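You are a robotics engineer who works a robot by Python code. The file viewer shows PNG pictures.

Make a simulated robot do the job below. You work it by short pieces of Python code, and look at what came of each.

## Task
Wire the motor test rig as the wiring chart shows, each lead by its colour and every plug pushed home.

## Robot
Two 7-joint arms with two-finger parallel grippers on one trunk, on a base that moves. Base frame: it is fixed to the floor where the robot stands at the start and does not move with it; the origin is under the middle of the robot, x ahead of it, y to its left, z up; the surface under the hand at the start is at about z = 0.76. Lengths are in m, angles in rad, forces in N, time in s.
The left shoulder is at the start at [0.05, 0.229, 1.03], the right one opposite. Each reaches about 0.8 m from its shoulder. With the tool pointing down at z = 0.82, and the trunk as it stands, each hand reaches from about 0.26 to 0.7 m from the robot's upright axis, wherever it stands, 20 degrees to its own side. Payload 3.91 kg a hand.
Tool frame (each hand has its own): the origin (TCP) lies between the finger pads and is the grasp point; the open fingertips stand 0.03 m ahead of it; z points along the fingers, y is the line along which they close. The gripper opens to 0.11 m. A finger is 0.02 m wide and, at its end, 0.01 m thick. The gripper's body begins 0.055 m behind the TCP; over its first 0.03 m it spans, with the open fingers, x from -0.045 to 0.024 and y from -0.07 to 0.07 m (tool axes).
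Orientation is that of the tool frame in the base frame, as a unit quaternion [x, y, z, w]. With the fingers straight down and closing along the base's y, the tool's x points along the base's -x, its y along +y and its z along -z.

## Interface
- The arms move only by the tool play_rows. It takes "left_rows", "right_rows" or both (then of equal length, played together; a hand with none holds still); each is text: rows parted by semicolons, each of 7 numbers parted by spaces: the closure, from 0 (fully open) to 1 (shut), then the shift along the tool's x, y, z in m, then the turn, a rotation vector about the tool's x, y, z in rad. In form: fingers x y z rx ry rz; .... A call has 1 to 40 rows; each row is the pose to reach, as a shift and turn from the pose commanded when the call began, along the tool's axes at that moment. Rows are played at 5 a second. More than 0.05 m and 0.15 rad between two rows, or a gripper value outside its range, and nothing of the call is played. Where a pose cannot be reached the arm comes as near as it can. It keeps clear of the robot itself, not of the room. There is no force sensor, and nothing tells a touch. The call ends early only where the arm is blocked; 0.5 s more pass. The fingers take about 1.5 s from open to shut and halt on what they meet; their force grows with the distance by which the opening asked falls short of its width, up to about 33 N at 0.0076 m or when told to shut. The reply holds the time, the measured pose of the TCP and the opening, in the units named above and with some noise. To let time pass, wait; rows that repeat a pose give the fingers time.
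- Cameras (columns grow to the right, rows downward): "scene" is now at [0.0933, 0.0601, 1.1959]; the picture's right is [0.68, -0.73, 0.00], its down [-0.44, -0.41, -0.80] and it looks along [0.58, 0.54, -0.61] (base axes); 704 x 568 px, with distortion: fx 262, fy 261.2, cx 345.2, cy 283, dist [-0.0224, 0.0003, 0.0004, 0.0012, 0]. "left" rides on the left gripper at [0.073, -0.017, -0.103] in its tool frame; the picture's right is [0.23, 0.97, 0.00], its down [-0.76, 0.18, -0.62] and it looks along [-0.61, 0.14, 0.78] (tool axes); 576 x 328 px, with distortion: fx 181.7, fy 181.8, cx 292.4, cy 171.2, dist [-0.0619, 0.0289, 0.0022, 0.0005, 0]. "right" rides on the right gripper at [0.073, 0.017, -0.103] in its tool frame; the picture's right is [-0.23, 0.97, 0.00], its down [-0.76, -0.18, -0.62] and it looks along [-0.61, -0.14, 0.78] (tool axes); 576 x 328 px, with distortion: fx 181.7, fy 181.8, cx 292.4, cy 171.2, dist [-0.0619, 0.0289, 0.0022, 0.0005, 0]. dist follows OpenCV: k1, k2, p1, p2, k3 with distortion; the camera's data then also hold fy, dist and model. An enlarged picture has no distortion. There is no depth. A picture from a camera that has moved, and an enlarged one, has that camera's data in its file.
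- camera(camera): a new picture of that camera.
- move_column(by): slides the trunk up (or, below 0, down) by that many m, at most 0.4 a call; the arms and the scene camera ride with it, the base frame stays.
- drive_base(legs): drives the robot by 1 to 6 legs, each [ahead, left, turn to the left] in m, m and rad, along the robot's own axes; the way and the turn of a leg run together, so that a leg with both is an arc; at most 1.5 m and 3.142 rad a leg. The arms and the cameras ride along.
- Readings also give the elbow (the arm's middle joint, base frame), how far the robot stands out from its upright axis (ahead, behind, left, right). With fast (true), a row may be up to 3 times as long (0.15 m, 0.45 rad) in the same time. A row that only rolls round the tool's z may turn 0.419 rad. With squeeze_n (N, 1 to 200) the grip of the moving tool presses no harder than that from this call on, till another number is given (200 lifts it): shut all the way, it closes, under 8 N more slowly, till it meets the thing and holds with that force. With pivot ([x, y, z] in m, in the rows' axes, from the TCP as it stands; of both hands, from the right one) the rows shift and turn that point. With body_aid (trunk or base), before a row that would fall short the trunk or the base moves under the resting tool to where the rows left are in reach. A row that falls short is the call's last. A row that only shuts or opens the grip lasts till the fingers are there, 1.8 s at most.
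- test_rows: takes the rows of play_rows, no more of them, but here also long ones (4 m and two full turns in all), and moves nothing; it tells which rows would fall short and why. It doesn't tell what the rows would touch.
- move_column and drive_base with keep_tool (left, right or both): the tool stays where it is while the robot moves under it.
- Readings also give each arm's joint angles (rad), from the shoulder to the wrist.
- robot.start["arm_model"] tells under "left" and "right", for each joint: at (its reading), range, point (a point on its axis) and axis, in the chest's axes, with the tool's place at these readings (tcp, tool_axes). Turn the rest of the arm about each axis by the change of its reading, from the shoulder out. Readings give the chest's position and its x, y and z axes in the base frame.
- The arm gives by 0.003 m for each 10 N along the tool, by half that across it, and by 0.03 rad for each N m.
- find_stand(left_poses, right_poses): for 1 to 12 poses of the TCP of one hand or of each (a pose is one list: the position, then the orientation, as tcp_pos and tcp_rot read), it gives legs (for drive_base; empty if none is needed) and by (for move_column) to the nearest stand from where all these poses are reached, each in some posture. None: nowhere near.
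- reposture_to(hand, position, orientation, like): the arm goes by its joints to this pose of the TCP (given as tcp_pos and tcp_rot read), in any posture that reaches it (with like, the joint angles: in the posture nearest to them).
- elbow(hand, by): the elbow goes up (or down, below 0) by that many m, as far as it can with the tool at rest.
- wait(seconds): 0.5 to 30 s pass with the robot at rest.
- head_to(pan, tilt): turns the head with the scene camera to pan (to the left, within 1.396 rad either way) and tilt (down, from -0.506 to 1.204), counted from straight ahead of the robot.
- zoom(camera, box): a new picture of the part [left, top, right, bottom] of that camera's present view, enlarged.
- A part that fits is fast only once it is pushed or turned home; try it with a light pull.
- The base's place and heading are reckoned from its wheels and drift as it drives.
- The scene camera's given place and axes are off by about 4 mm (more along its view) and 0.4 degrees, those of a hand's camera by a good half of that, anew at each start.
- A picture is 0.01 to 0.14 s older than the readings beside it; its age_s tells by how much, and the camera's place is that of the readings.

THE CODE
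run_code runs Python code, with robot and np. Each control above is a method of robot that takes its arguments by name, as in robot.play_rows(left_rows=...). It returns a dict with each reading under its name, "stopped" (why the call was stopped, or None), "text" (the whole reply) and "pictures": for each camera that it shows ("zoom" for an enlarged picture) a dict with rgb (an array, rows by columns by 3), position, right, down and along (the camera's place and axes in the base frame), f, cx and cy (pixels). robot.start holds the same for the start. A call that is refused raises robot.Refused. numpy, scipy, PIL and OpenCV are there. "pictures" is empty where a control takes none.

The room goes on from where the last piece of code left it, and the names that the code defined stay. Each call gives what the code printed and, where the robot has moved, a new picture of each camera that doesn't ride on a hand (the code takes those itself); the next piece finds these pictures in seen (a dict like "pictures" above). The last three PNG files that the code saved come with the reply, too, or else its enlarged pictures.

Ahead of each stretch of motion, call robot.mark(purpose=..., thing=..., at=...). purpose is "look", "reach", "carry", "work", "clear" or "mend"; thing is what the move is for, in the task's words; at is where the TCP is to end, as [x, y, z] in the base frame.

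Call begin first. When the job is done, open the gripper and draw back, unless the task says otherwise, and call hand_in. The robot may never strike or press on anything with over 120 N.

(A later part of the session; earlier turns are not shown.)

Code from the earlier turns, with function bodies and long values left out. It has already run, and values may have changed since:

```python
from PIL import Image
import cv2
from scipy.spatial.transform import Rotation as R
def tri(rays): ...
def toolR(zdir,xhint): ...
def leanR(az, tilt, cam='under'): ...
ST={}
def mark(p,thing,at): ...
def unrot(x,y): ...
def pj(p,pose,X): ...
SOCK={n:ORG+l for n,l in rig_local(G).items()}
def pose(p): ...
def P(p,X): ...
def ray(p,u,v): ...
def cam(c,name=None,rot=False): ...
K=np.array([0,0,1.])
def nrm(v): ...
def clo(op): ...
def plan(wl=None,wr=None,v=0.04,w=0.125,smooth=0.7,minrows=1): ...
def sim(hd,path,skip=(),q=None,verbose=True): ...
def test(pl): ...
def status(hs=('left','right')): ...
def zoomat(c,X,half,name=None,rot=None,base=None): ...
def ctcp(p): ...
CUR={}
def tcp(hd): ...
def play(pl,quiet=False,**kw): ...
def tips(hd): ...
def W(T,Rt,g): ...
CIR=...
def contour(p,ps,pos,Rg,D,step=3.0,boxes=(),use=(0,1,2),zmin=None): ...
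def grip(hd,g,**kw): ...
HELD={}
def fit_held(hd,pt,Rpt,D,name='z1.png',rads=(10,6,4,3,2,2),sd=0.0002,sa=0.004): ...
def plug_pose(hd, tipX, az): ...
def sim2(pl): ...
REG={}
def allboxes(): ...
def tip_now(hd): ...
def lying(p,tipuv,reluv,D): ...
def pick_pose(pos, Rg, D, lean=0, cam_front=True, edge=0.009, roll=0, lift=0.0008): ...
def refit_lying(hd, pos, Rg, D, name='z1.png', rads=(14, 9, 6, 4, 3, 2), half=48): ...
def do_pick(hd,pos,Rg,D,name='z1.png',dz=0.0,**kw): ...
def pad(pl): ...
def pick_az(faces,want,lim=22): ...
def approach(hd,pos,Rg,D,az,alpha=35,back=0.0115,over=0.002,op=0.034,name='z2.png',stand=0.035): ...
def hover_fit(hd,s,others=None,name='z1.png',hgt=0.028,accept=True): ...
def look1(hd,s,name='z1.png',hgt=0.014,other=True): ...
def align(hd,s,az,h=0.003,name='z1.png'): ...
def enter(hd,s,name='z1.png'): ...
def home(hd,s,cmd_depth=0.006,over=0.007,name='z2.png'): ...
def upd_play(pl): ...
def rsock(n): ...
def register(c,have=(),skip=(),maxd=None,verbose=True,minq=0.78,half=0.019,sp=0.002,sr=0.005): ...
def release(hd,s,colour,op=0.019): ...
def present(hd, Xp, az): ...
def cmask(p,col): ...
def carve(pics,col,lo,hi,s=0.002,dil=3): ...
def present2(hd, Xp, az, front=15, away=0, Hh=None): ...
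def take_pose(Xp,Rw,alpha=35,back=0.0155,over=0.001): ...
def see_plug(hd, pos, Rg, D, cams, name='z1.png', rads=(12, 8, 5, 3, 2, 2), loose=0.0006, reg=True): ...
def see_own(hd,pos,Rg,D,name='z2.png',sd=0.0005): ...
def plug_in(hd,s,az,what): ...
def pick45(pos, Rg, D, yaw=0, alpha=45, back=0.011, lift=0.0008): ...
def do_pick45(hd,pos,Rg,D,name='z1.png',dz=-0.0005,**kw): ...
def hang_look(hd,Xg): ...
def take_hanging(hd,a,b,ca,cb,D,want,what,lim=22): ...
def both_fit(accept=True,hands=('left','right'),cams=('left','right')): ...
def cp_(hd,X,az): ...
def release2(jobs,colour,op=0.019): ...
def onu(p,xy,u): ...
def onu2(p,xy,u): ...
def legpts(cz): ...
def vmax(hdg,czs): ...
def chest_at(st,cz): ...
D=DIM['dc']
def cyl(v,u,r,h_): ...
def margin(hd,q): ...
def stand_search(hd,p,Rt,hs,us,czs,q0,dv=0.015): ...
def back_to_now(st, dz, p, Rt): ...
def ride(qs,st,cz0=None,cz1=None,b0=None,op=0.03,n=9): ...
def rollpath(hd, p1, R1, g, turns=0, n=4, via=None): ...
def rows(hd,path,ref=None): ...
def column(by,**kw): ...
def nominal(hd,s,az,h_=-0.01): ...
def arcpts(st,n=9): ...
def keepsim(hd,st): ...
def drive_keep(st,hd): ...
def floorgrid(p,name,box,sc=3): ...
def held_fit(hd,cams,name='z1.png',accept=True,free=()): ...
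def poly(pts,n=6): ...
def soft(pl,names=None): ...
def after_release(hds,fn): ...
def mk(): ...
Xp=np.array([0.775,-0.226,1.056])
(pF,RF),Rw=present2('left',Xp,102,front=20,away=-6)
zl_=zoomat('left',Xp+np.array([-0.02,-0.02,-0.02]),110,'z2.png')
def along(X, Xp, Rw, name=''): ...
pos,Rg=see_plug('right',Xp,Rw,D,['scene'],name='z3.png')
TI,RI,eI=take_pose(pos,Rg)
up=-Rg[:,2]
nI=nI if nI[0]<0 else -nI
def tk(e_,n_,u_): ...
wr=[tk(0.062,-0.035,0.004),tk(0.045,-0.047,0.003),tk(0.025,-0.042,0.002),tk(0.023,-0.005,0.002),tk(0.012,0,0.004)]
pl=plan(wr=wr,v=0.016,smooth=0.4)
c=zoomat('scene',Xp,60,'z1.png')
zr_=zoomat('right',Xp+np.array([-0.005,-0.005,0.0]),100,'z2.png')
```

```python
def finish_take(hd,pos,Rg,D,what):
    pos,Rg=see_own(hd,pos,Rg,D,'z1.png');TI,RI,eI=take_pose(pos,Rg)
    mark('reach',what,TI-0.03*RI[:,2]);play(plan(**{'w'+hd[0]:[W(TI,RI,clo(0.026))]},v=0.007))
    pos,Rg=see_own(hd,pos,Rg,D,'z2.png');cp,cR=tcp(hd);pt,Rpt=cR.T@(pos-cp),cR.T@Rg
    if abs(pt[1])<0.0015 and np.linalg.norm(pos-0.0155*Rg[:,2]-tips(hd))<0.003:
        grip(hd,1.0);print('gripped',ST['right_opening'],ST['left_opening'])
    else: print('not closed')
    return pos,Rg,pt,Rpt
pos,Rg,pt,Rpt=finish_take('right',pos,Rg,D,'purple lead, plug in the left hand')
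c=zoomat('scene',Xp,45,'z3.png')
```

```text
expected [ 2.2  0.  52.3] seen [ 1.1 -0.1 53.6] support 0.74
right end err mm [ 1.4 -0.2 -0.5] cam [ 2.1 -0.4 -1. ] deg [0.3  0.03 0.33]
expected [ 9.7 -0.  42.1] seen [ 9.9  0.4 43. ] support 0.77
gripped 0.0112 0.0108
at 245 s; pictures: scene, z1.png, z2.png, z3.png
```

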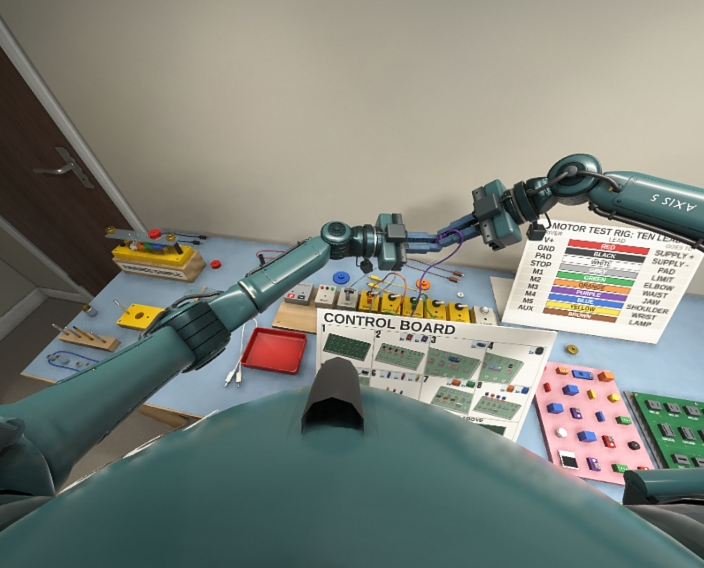

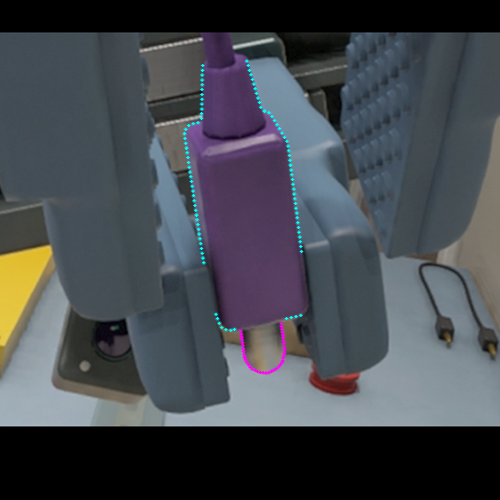

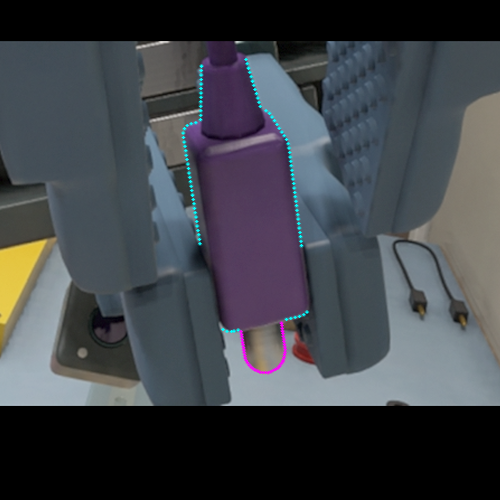

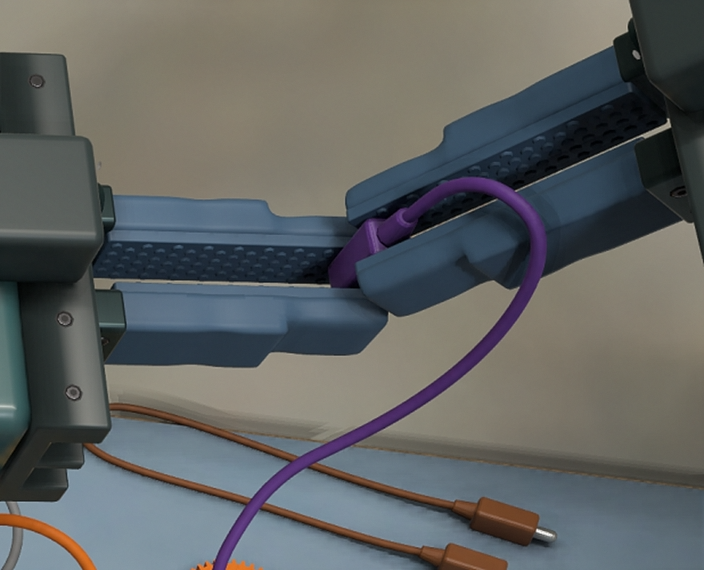

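```python
mark('clear','purple lead, left hand lets go',[0.76,-0.15,1.06])
grip('left',clo(0.026));HELD.pop('left')
fit_held('right',pt,Rpt,D,'z1.png')
pl0,Rl0=tcp('left');pr0,Rr0=tcp('right')
azR=-98
pR,RR=plug_pose('right',SOCK['JAW']+K*0.05,azR)
Rv=toolR(-K,[0,1,0])
wl=[(pl0-0.04*Rl0[:,2]+K*0.005,Rl0,clo(0.026)),W([0.735,-0.08,1.08],leanR(98,65),clo(0.026)),W([0.62,0.2,1.04],leanR(92,30),clo(0.026)),W([0.47,0.50,0.92],Rv,clo(0.026))]
wr=[(pr0+[0,-0.004,0],Rr0,1),(pr0*0.6+pR*0.4+K*0.03,R.from_matrix([Rr0,RR]).mean().as_matrix(),1),(pR+K*0.04,RR,1),(pR,RR,1)]
pl=plan(wl=wl,wr=wr,v=0.042);sim2(pl);test(pl);soft(pl)
```

```text
right held: front [ 9.97  0.03 43.  ] alpha 35.6 side -0.3 support 0.70 open 0.0111
left 22 rows; ikerr 0.0000 q end [ 1.03  1.51 -1.43  1.45  1.59 -1.18 -1.81] elbow [0.206 0.415 1.255] [((0.05, 0), ('chart', 'fore')), ((0.076, 0), ('chart', 'elb')), ((0.082, 2), ('chart', 'body')), ((0.09, 0), ('chart', 'wrist'))]
right 22 rows; ikerr 0.0000 q end [ 1.23  0.99 -1.77  1.18 -0.83  0.86  1.66] elbow [ 0.523 -0.559  1.205] [((0.056, 21), ('knobs', 'finger')), ((0.071, 21), ('devices', 'finger')), ((0.085, 21), ('driver', 'finger')), ((0.091, 9), ('chart', 'body'))]
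hands apart (0.007, 0, 'right', 'finger') grip distance [0.03 0.1  0.19 0.28 0.39 0.5  0.6  0.68 0.76 0.84 0.9 ] max 0.915
test: every row is in reach
left arch (0.028, 0, 'cam') end (0.611, 21, 'body')
right arch (0.114, 0, 'finger') end (0.176, 21, 'finger')
at 245 s; pictures: scene, z1.png
```

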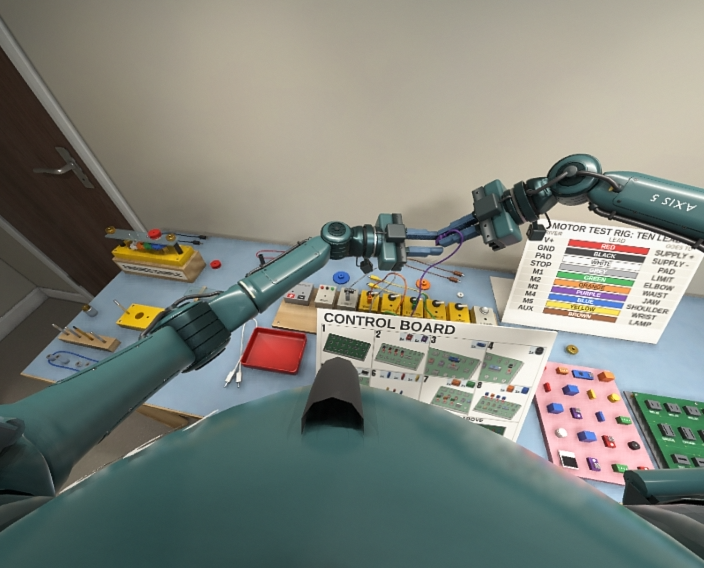

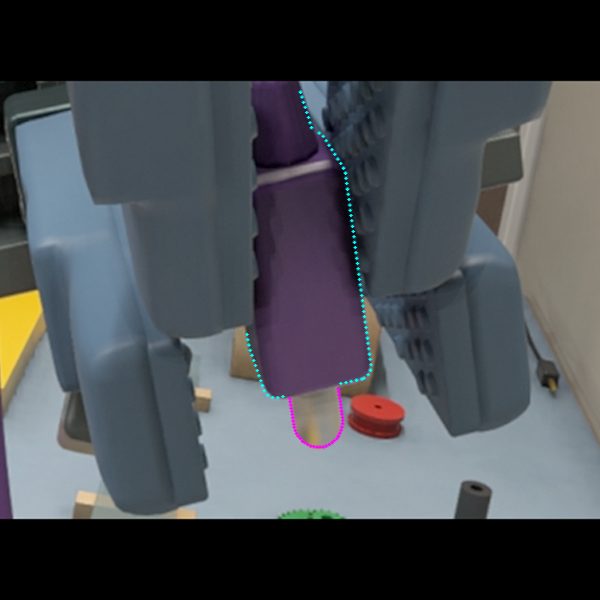

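```python
register('scene');pb_=zoomat('scene',np.array([0.48,0.63,0.766]),50,'z1.png')
```

```text
scene reg shift mm [ 0.5 -1.  -0.6] deg [ 0.05 -0.    0.04] S+(0.94,0.1px) S-(0.94,0.0px) PAD(0.98,0.0px) SHOULDER(0.99,0.1px) WRIST(0.99,0.1px) JAW(0.99,0.1px) LAMP(0.99,0.2px)
at 245 s; pictures: z1.png
```

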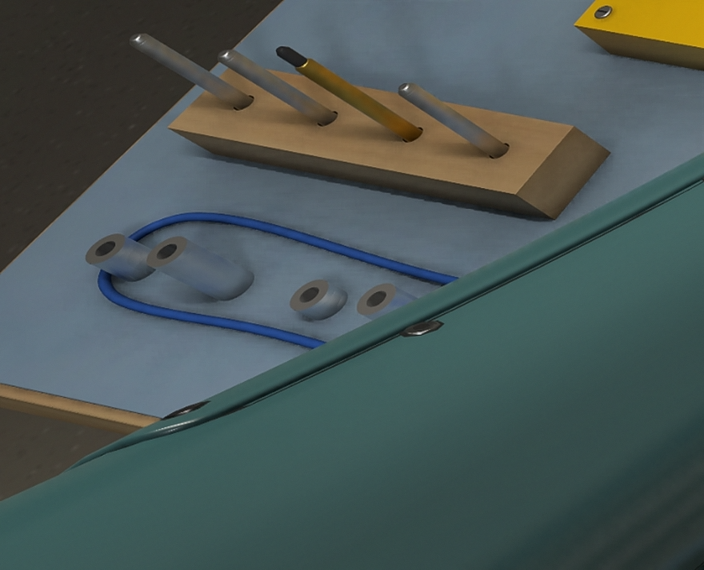

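```python
mark('carry','purple lead to JAW',pR);play(pl);status()
oR=held_fit('right',['scene'],accept=False)
c=zoomat('scene',[0.76,-0.28,0.88],80,'z2.png');b=cam('right','z3.png',True)
```

```text
left end err mm [ 1.1  0.7 -0.2] cam [0.6 0.2 1.1] deg [-0.   -0.   -0.23]
right end err mm [ 1.5  0.2 -0.7] cam [ 2.2 -0.6 -0.8] deg [0.23 0.14 0.35]
left tips [0.47 0.5  0.92] open 0.0258 q [ 1.    1.51 -1.38  1.46  1.59 -1.18 -1.82] elbow [0.202 0.416 1.252] [(0.104, 'rods', 'finger'), (0.172, 'rods', 'body')]
right tips [ 0.7872 -0.3515  0.8766] open 0.0111 q [ 1.23  0.98 -1.77  1.17 -0.82  0.87  1.64] elbow [ 0.524 -0.555  1.206] [(0.055, 'knobs', 'finger'), (0.07, 'devices', 'finger')]
t 250.4 chest [ 0.2178 -0.1291  1.2721]
right reg shift mm [-1.6 -1.7 -1.7] deg [ 0.06 -0.14 -0.1 ] M4(0.96,0.2px) M5(0.97,0.0px) AUX(0.98,0.2px) WRIST(0.98,0.1px) JAW(0.99,0.1px)
scene reg shift mm [ 0.5 -0.6 -0.7] deg [0.03 0.   0.02] S+(0.94,0.1px) S-(0.94,0.0px) PAD(0.98,0.1px) SHOULDER(0.99,0.2px) WRIST(0.99,0.1px) JAW(0.99,0.1px) LAMP(0.99,0.1px)
right in tool [10.29  0.07 42.78] was [ 9.97  0.03 43.  ] alpha 35.6 axis [-0.003  0.005 -1.   ] support [0.77, 0.81]
at 250 s; pictures: scene, z1.png, z2.png, z3.png
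```

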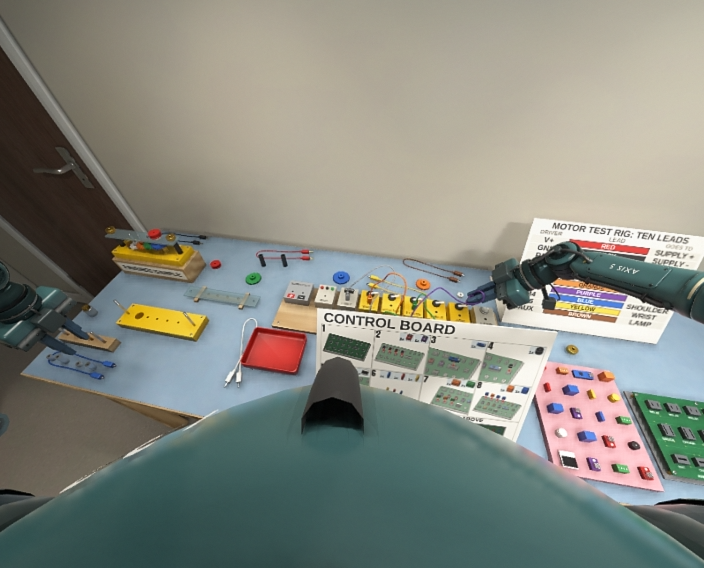

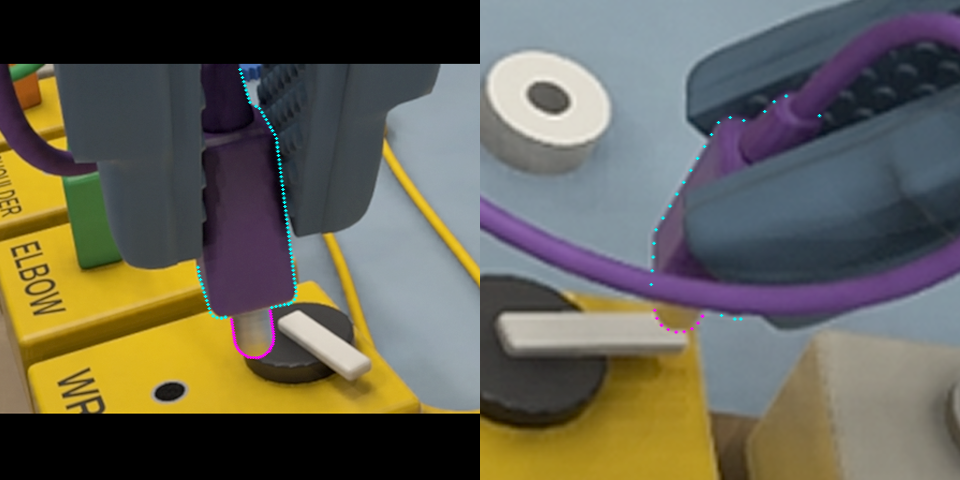

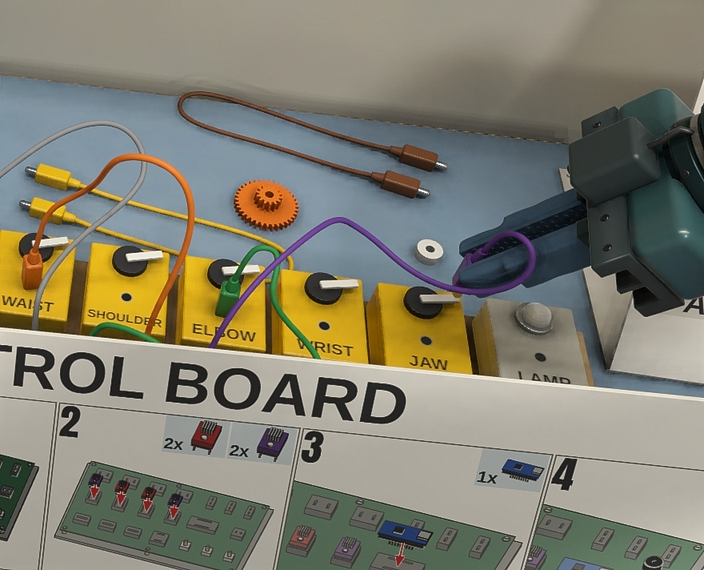

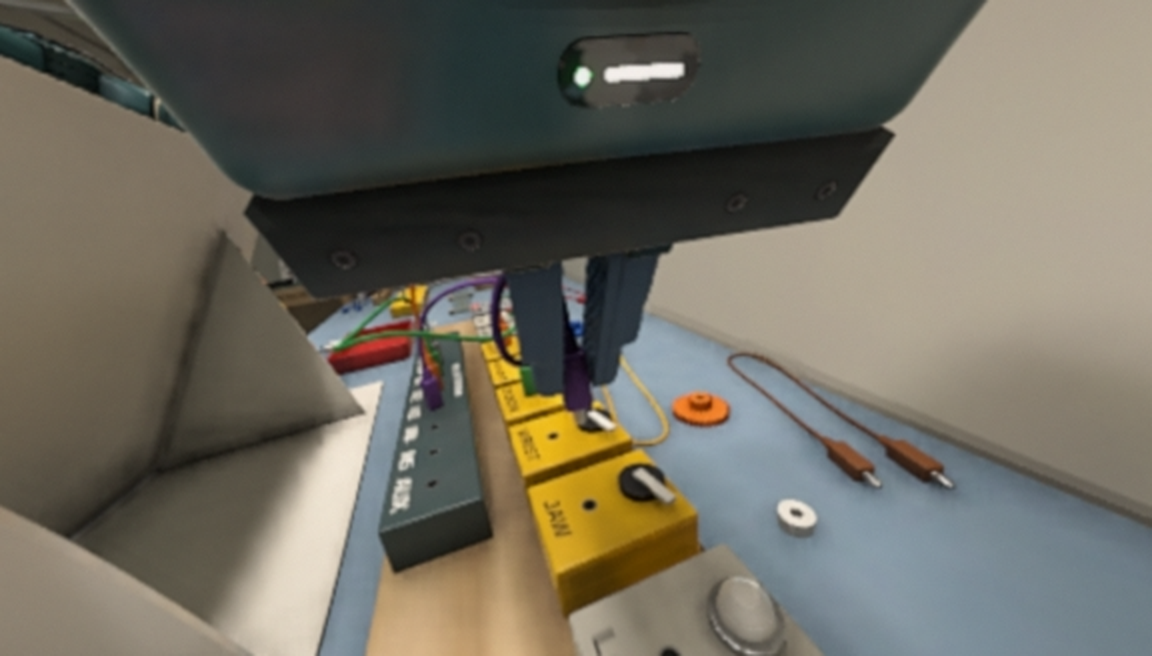

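```python
HELD['right'].update(pos=oR[1],R=oR[2])
pl=plan(wr=[cp_('right',SOCK['JAW']+[0,0,0.012],azR)],v=0.018)
mark('carry','purple lead to JAW',pl['right'][-1][0]);play(pl)
def look1(hd,s,name='z1.png',hgt=0.014,other=None):
    pics=[]
    for c in [hd]+([OTHER] if other is not False and OTHER else []):
        p=zoomat(c,SOCK[s]+K*hgt,58 if c=='scene' else 48,base=CUR[c] if c!='scene' else None);ps,obs=register(c,have=[p],skip=[s],verbose=False)
        if c==hd: n_=[o_[1] for o_ in obs]
        pics.append(p)
    t,ax=tip_now(hd);print(hd,s,'tip-socket mm',((t-SOCK[s])*1000).round(2),'axis',ax.round(3),'by',n_)
    ims=[];tp,tR=ctcp(REG[hd]);Hh=HELD[hd]
    for p in pics:
        ps=pose(p);size=440;c=pj(p,ps,SOCK[s]+K*0.012);hf=p['f']*0.026/np.linalg.norm(SOCK[s]-ps[0]);sg=(1 if p is not pics[0] and OTHER=='scene' else -1)*size/(2*hf);M=np.array([[sg,0,size/2-sg*c[0]],[0,sg,size/2-sg*c[1]]])
        im=cv2.warpAffine(p['rgb'],M,(size,size),flags=cv2.INTER_CUBIC);im=(255*(im/255.)**0.7).astype(np.uint8)
        try:
            for cc in contour(p,ps,tp+tR@Hh['pos'],tR@Hh['R'],Hh['D'],boxes=allboxes(),step=6,zmin=SOCK[s][2]-0.0005):
                q=M@np.r_[cc[4],1];cv2.circle(im,(int(q[0]*4),int(q[1]*4)),4,(0,255,255),-1,cv2.LINE_AA,2)
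            for X in SOCK[s]+CIR[::2]*(rsock(s)+0.0007):
                q=M@np.r_[P(p,X),1];cv2.circle(im,(int(q[0]*4),int(q[1]*4)),3,(255,0,255),-1,cv2.LINE_AA,2)
        except Exception as e_: print('no overlay')
        ims.append(im)
    if name: Image.fromarray(np.concatenate(ims,1)).save(name)
    return t-SOCK[s]
OTHER='scene'
e=look1('right','JAW',hgt=0.018);zoomat('right',SOCK['JAW']+K*0.02,100,'z2.png');
```

```text
right end err mm [ 1.5  0.7 -1.2] cam [ 2.2  2.1 -0.4] deg [0.06 0.06 0.1 ]
right JAW tip-socket mm [-0.49  0.2  11.52] axis [-0.006 -0.004 -1.   ] by ['M4', 'M5', 'AUX', 'LAMP']
at 252 s; pictures: scene, z1.png, z2.png
```

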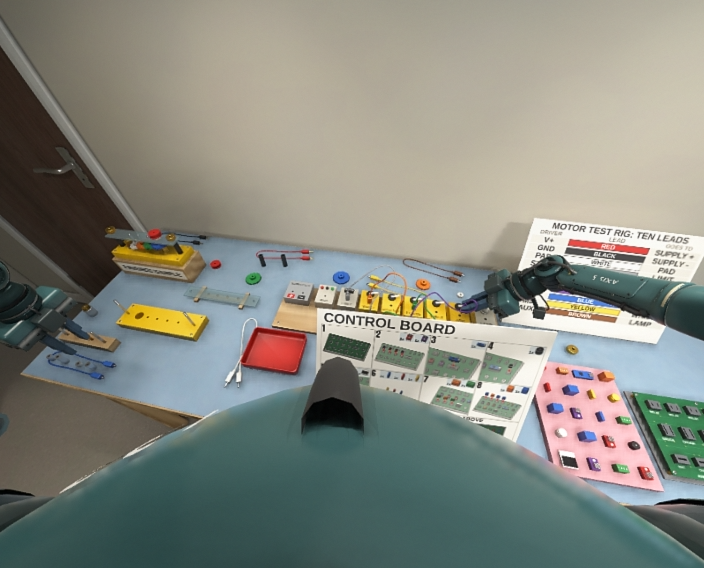

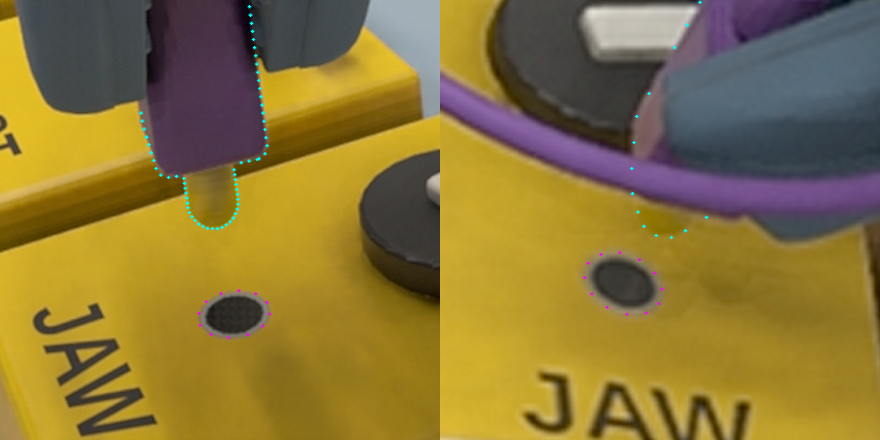

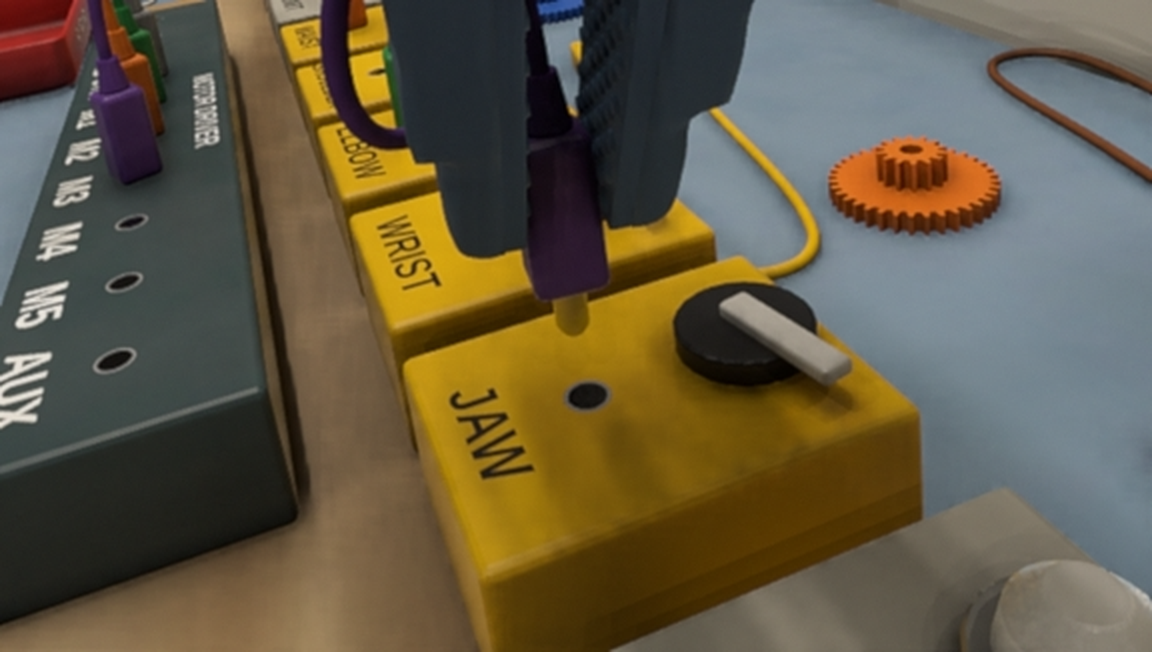

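```python
r=plug_in('right','JAW',azR,'purple lead');print(r)
```

```text
right end err mm [ 3.   0.8 -1.8] cam [ 2.9 -0.9 -0.7] deg [ 0.02  0.06 -0.09]
right JAW tip-socket mm [ 0.29 -0.92  2.48] axis [ 0.001 -0.003 -1.   ] by ['M4', 'M5', 'AUX', 'LAMP']
right JAW tip-socket mm [ 0.13 -0.15 -2.85] axis [ 0.006 -0.002 -1.   ] by ['M4', 'M5', 'AUX', 'LAMP']
right give mm [ 1.5 -0.4  5.2]
right JAW tip-socket mm [  0.17  -0.12 -10.01] axis [ 0.005  0.003 -1.   ] by ['M4', 'M5', 'AUX', 'LAMP']
right give mm [ 1.4  0.  -3.2]
right JAW tip-socket mm [  0.14  -0.13 -10.09] axis [ 0.004 -0.006 -1.   ] by ['M4', 'M5', 'AUX', 'LAMP']
pressed depth 10.01, after the pull 10.09, pin 9.9
0.00018827052282745747
at 256 s; pictures: scene, z1.png, z2.png, z3.png
```

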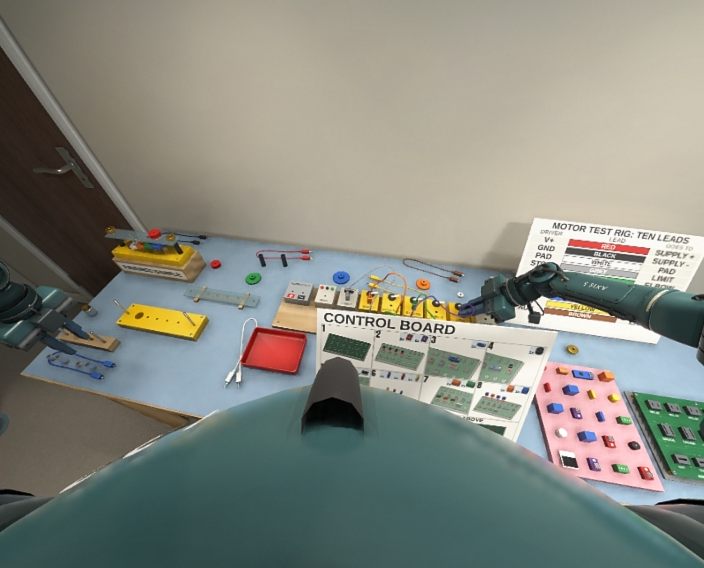

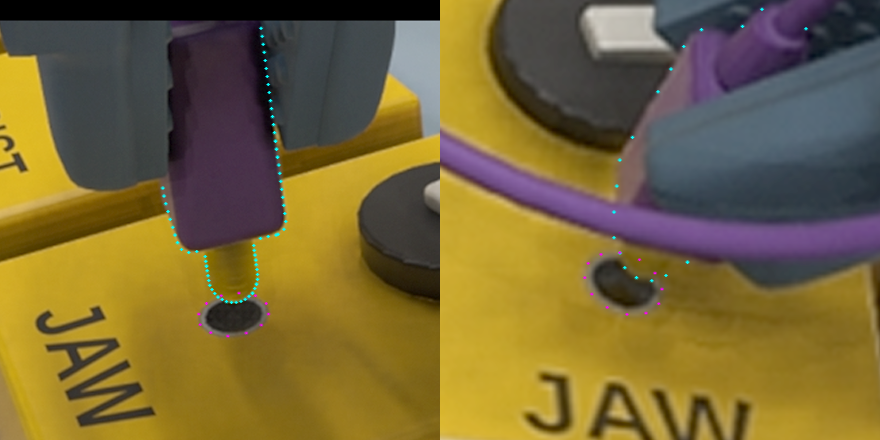

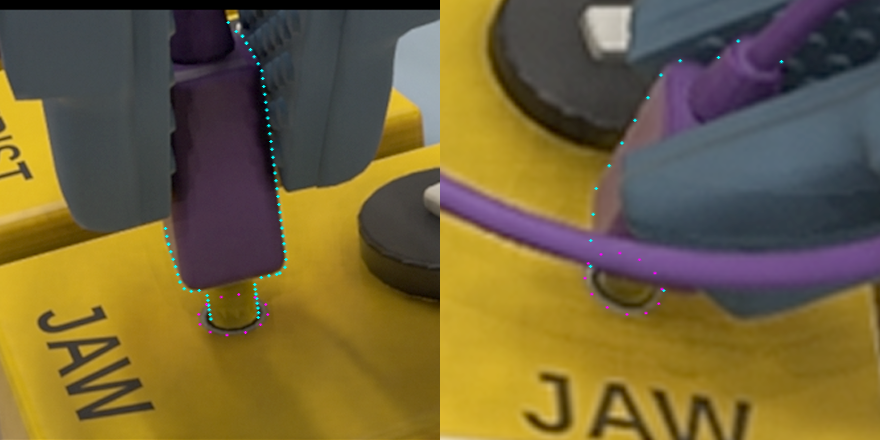

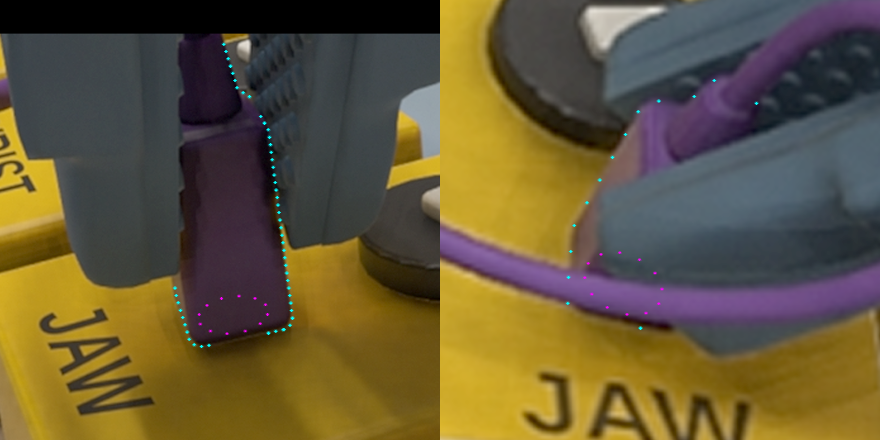

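```python
mark('clear','purple lead plug in JAW',[0.775,-0.43,0.92]);release('right','JAW','purple');HELD.pop('right')
T0=tips('right');R0=tcp('right')[1];e_=nrm(-R0[:,2]*[1,1,0])
pl=plan(wr=[W(T0+e_*0.007+K*0.011,R0,clo(0.019)),W(T0+e_*0.055+K*0.032,R0,clo(0.02)),W(T0+e_*0.07+K*0.09,R0,clo(0.026))],v=0.025);sim2(pl);play(pl)
c=zoomat('scene',[0.76,-0.28,0.88],80,'z1.png');b=cam('right','z2.png',True)
g1=zoomat('left',[0.47,0.60,0.766],110,'z3.png')
```

```text
right 8 rows; ikerr 0.0000 q end [ 1.26  1.14 -1.73  1.2  -0.82  0.98  1.58] elbow [ 0.493 -0.59   1.222] [((0.004, 0), ('knobs', 'finger')), ((0.019, 0), ('devices', 'finger')), ((0.046, 0), ('driver', 'finger')), ((0.065, 0), ('knobs', 'body'))]
hands apart (0.695, 0, 'left', 'upper') grip distance [0.92 0.93 0.94 0.96 0.96 0.97 0.97 0.97] max 0.973
right end err mm [ 2.3 -1.5 -1.3] cam [ 1.2 -1.1 -0.8] deg [-0.01 -0.03  0.22]
at 259 s; pictures: scene, z1.png, z2.png, z3.png
```

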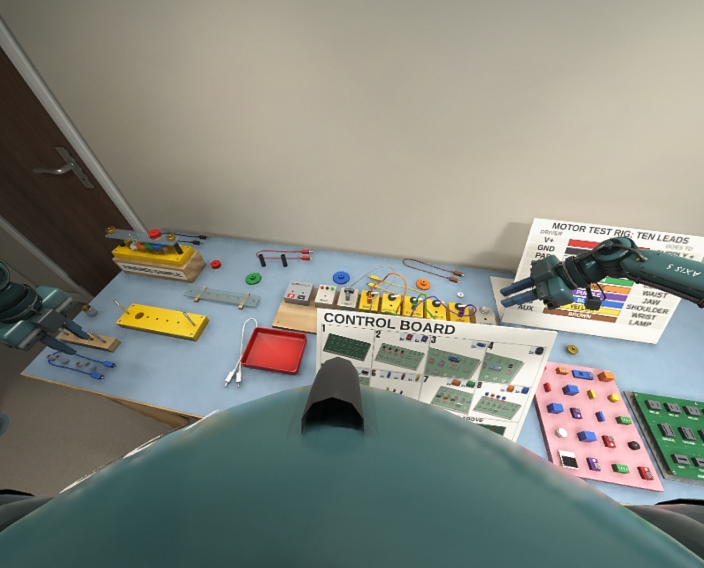

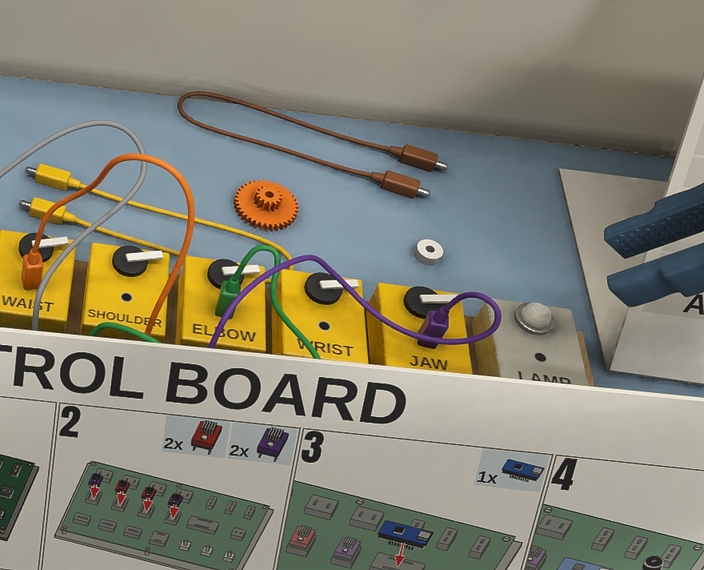

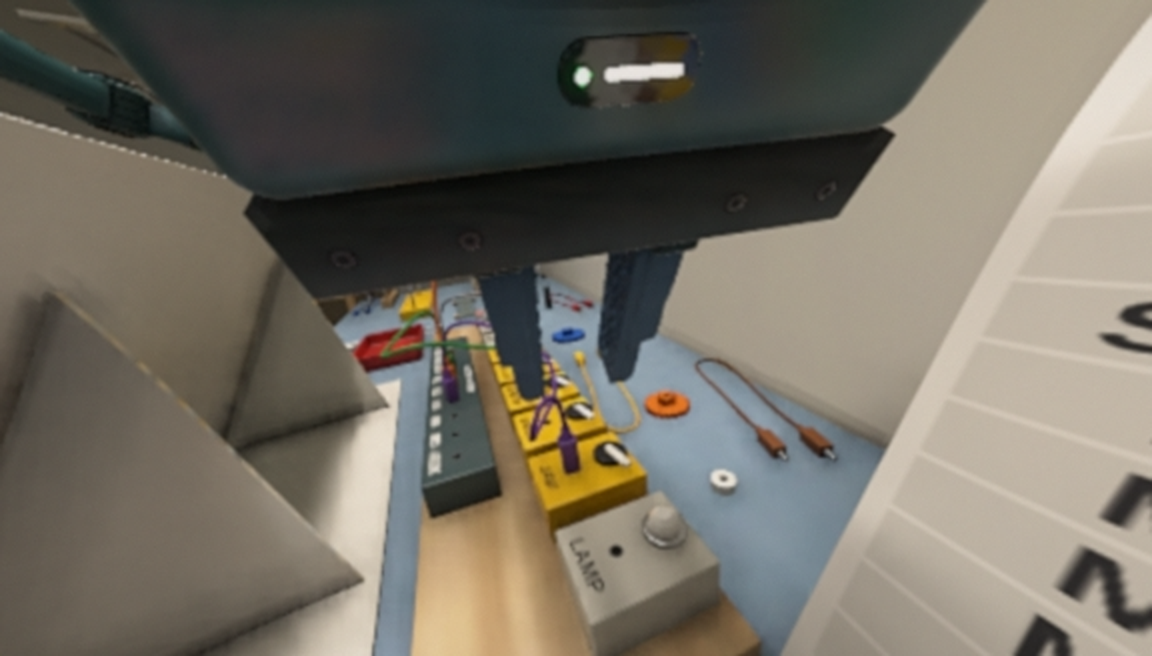

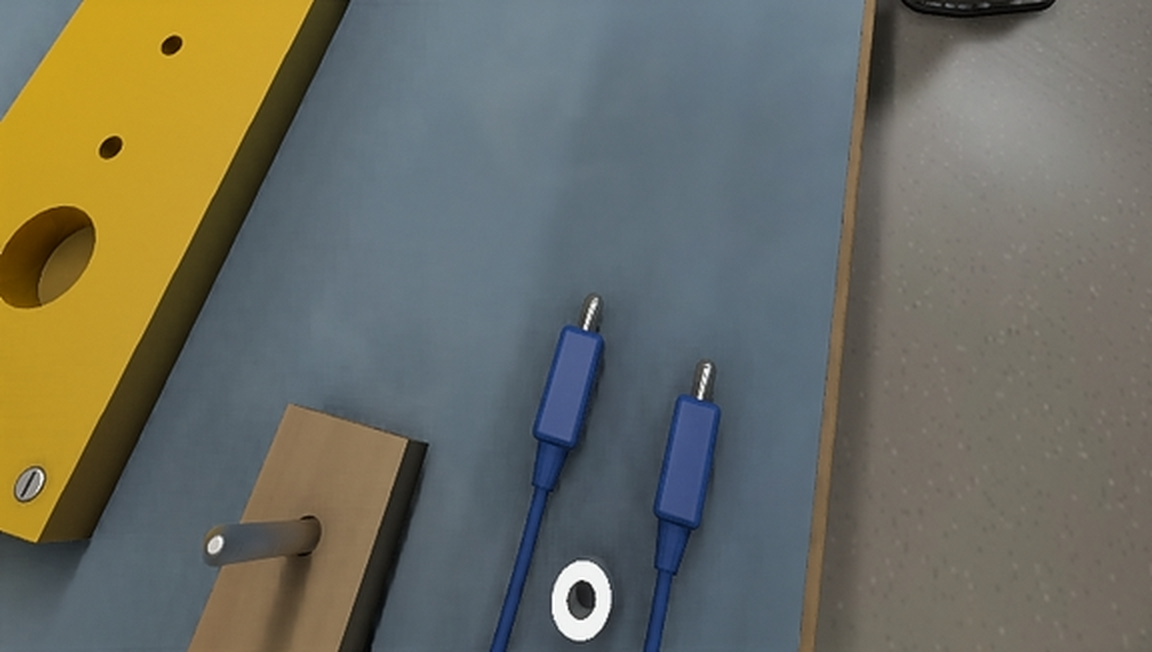

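```python
pos,Rg,L_=lying(g1,unrot(594,294),unrot(543,486),D);print(pos,Rg[:,2],L_)
pos2,Rg2,L_=lying(g1,unrot(707,361),unrot(666,570),D);print(pos2,Rg2[:,2],L_)
pos,Rg=refit_lying('left',pos,Rg,D,name='z1.png')
T,Rt=pick_pose(pos,Rg,D,cam_front=False)
p0,R0=tcp('left');pr0,Rr0=tcp('right')
wl=[W(T+[0,-0.02,0.12],Rt,clo(0.026)),W(T+K*0.06,Rt,clo(0.026)),W(T+K*0.018,Rt,clo(0.026))]
wr=[W([0.76,-0.36,1.03],leanR(-88,35),clo(0.03)),W([0.73,-0.14,1.06],leanR(-78,35),clo(0.034)),W([0.71,-0.01,1.04],leanR(-75,35),clo(0.034))]
pl=plan(wl=wl,wr=wr,v=0.042);sim2(pl);test(pl);soft(pl)
```

```text
[0.4831 0.545  0.7659] [-0.02   -0.9998  0.    ] 0.0435024221916153
[0.4492 0.5534 0.7659] [-0.0281 -0.9996  0.    ] 0.04357841198063223
moved mm [-0.9  2.6 -0. ] dir [-0.036 -0.999 -0.   ] support 0.81 height by size -2.9
left 14 rows; ikerr 0.0000 q end [ 0.8   1.13 -1.42  0.8   1.75 -0.96 -2.2 ] elbow [0.288 0.392 1.168] [((0.01, 10), ('rods', 'finger')), ((0.024, 13), ('rods', 'body')), ((0.055, 13), ('rods', 'wrist')), ((0.067, 13), ('rods', 'cam'))]
right 14 rows; ikerr 0.0000 q end [ 1.56  0.42 -1.72  1.43 -1.12  0.96  2.33] elbow [ 0.614 -0.4    1.265] [((0.085, 1), ('chart', 'body')), ((0.095, 13), ('chart', 'finger')), ((0.101, 0), ('knobs', 'finger')), ((0.103, 0), ('wchart', 'body'))]
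hands apart (0.403, 13, 'left', 'upper') grip distance [0.97 0.96 0.95 0.94 0.92 0.89 0.86 0.83 0.79 0.76 0.73 0.7  0.67 0.66] max 0.969
test: every row is in reach
left arch (0.613, 0, 'body') end (0.641, 13, 'body')
right arch (0.063, 9, 'finger') end (0.092, 13, 'cam')
at 259 s; pictures: scene, z1.png
```

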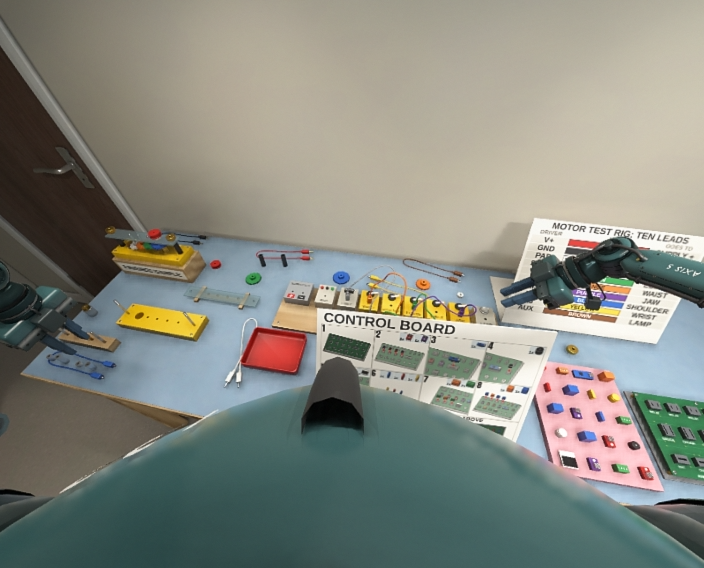

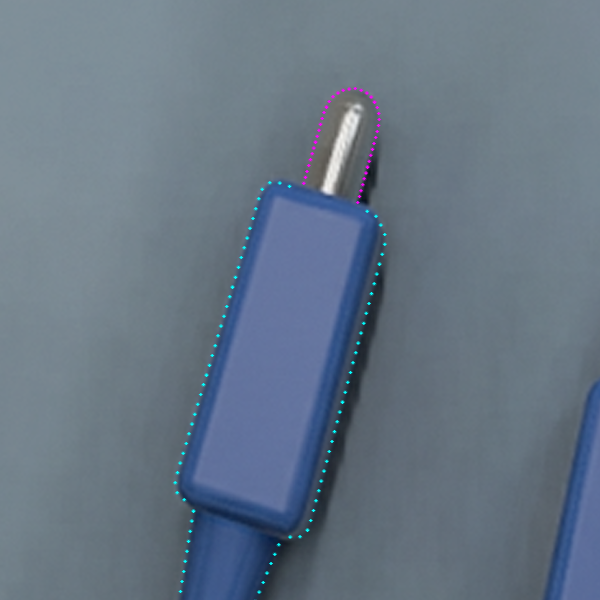

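```python
print('rod top',tri([ray(g1,*unrot(216,546)),ray(pb_,404,90)]))
mark('reach','blue lead, first plug',T-0.03*Rt[:,2]);play(pl)
pos,Rg=refit_lying('left',pos,Rg,D)
g2=zoomat('scene',[0.47,0.63,0.78],50,'z2.png')
```

```text
rod top (array([0.5336, 0.5997, 0.8338]), [0.0007007687330667254, 0.0007007687330670067])
left end err mm [ 0.9 -0.1 -0.3] cam [-0.6  0.5  1. ] deg [-0.13 -0.22  0.03]
right end err mm [-0.2 -0.3 -2.1] cam [ 0.9 -0.9 -1.6] deg [-0.32  0.29  0.17]
moved mm [ 0.  -0.2 -0. ] dir [-0.033 -0.999 -0.   ] support 0.64 height by size -1.2
at 262 s; pictures: scene, z1.png, z2.png
```

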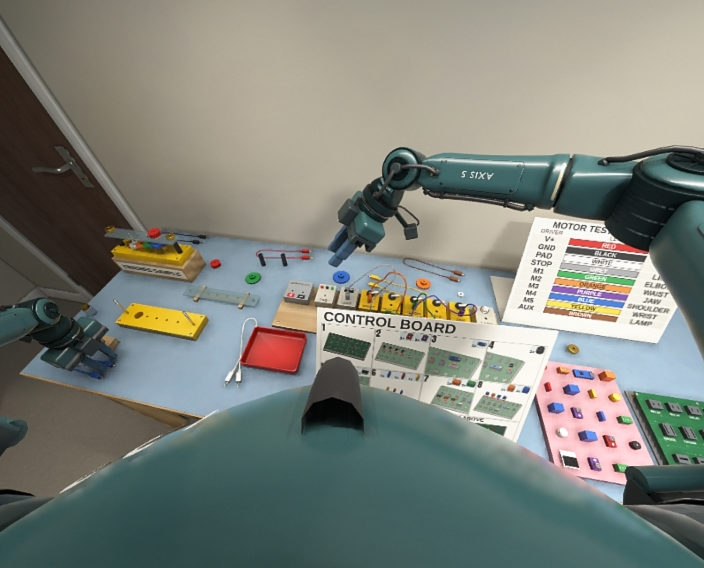

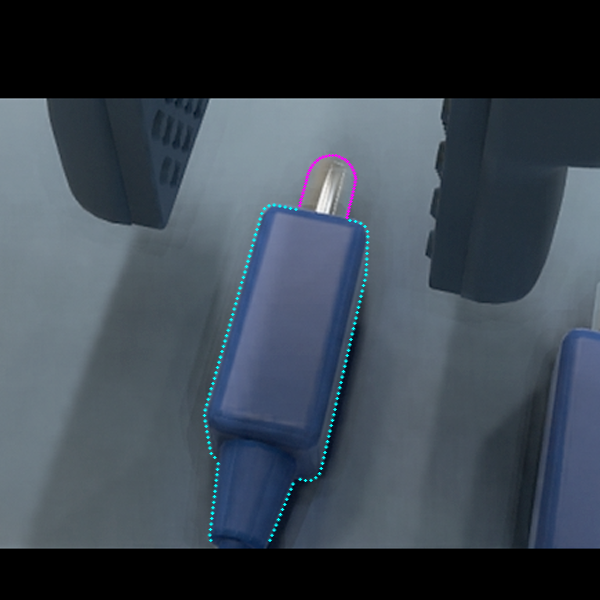

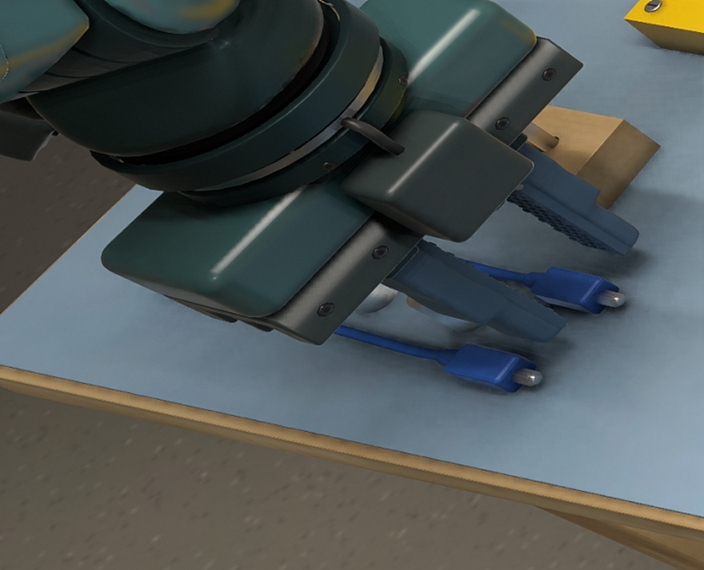

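```python
do_pick('left',pos,Rg,D,dz=-0.0008,cam_front=False)
T0=tips('left');Rt=tcp('left')[1]
pl=plan(wl=[W(T0+[0,0.003,0.025],Rt,1),W(T0+[0,0.014,0.055],Rt,1),W(T0+[-0.004,0.045,0.11],Rt,1),W(T0+[-0.015,0.06,0.16],Rt,1)],v=0.02);sim('left',pl['left']);test(pl)
if ST['left_opening']>0.0100 and HELD['left']['pos'][2]<0.0275:
    mark('carry','blue lead',pl['left'][-1][0]);play(pl)
g2=zoomat('scene',[0.47,0.65,0.80],55,'z2.png');g3=cam('left','z3.png',True)
```

```text
left end err mm [ 1.1 -0.6  0.9] cam [0.5 0.1 1. ] deg [-0.13 -0.22 -0.13]
left held: front [ 1.27 -0.12 24.63] alpha -90.0 side -0.2 support 0.77 open 0.0108
left 11 rows; ikerr 0.0000 q end [ 1.11  1.33 -1.45  0.87  1.7  -1.26 -2.28] elbow [0.256 0.412 1.23 ] [((0.007, 2), ('rods', 'finger')), ((0.011, 0), ('rods', 'body')), ((0.043, 0), ('rods', 'wrist')), ((0.057, 0), ('rods', 'cam'))]
test: every row is in reach
left end err mm [1.2 0.5 1.1] cam [0.2 0.2 0.1] deg [-0.29 -0.18 -0.13]
at 267 s; pictures: scene, z1.png, z2.png, z3.png
```

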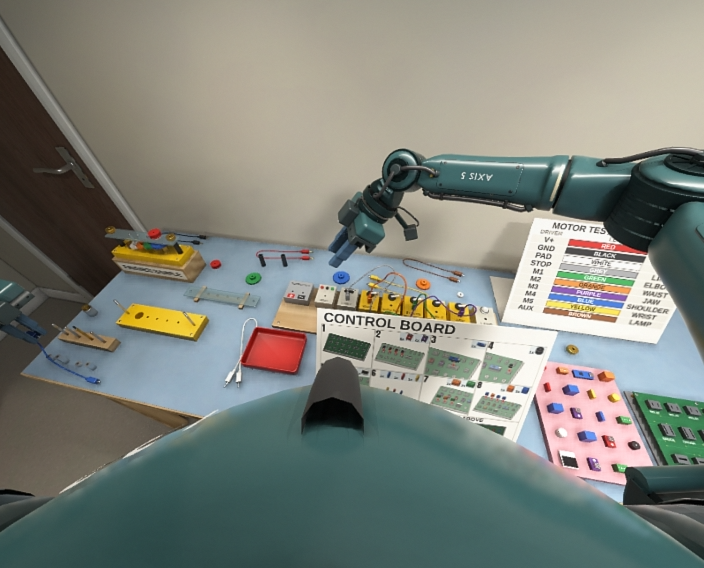

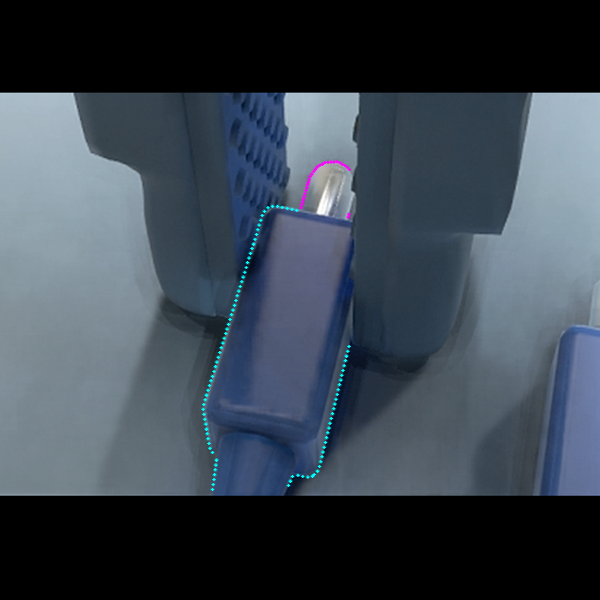

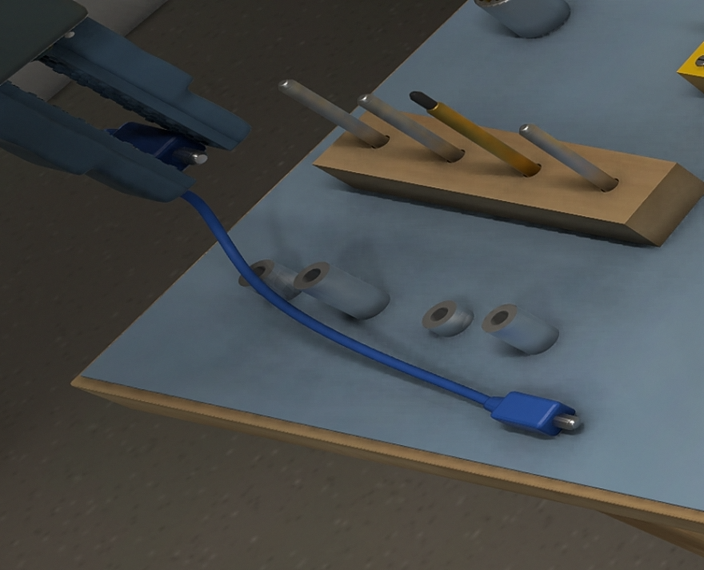

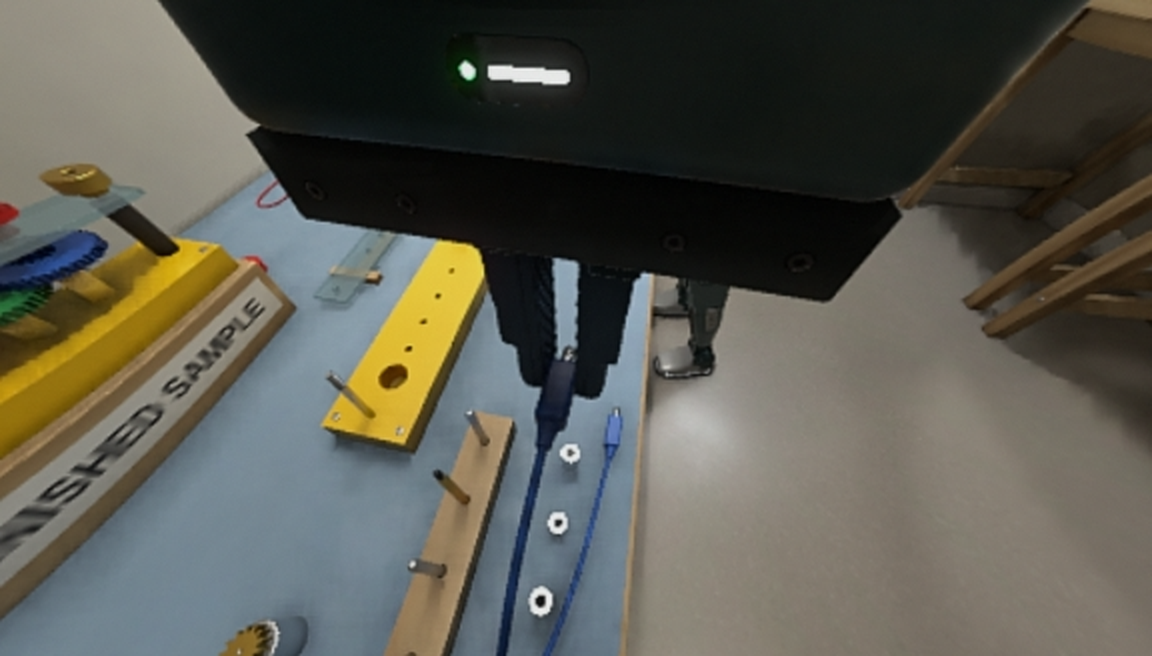

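```python
Rt=tcp('left')[1]
pl=plan(wl=[W([0.452,0.55,1.01],Rt,1),W([0.447,0.465,1.09],Rt,1)],v=0.028);sim('left',pl['left']);test(pl)
mark('carry','blue lead',pl['left'][-1][0]);play(pl)
g2=zoomat('scene',[0.45,0.55,0.88],90,'z2.png');g3=cam('left','z3.png',True)
```

```text
left 11 rows; ikerr 0.0000 q end [ 1.32  1.7  -1.23  1.74  1.62 -1.66 -1.73] elbow [0.153 0.407 1.283] [((0.092, 0), ('rods', 'finger')), ((0.166, 0), ('post2', 'finger')), ((0.171, 0), ('rods', 'body')), ((0.183, 0), ('ybase', 'finger'))]
test: every row is in reach
left end err mm [ 1.7  0.7 -0.7] cam [ 0.8 -0.  -1.5] deg [-0.13 -0.22 -0.13]
at 269 s; pictures: scene, z2.png, z3.png
```

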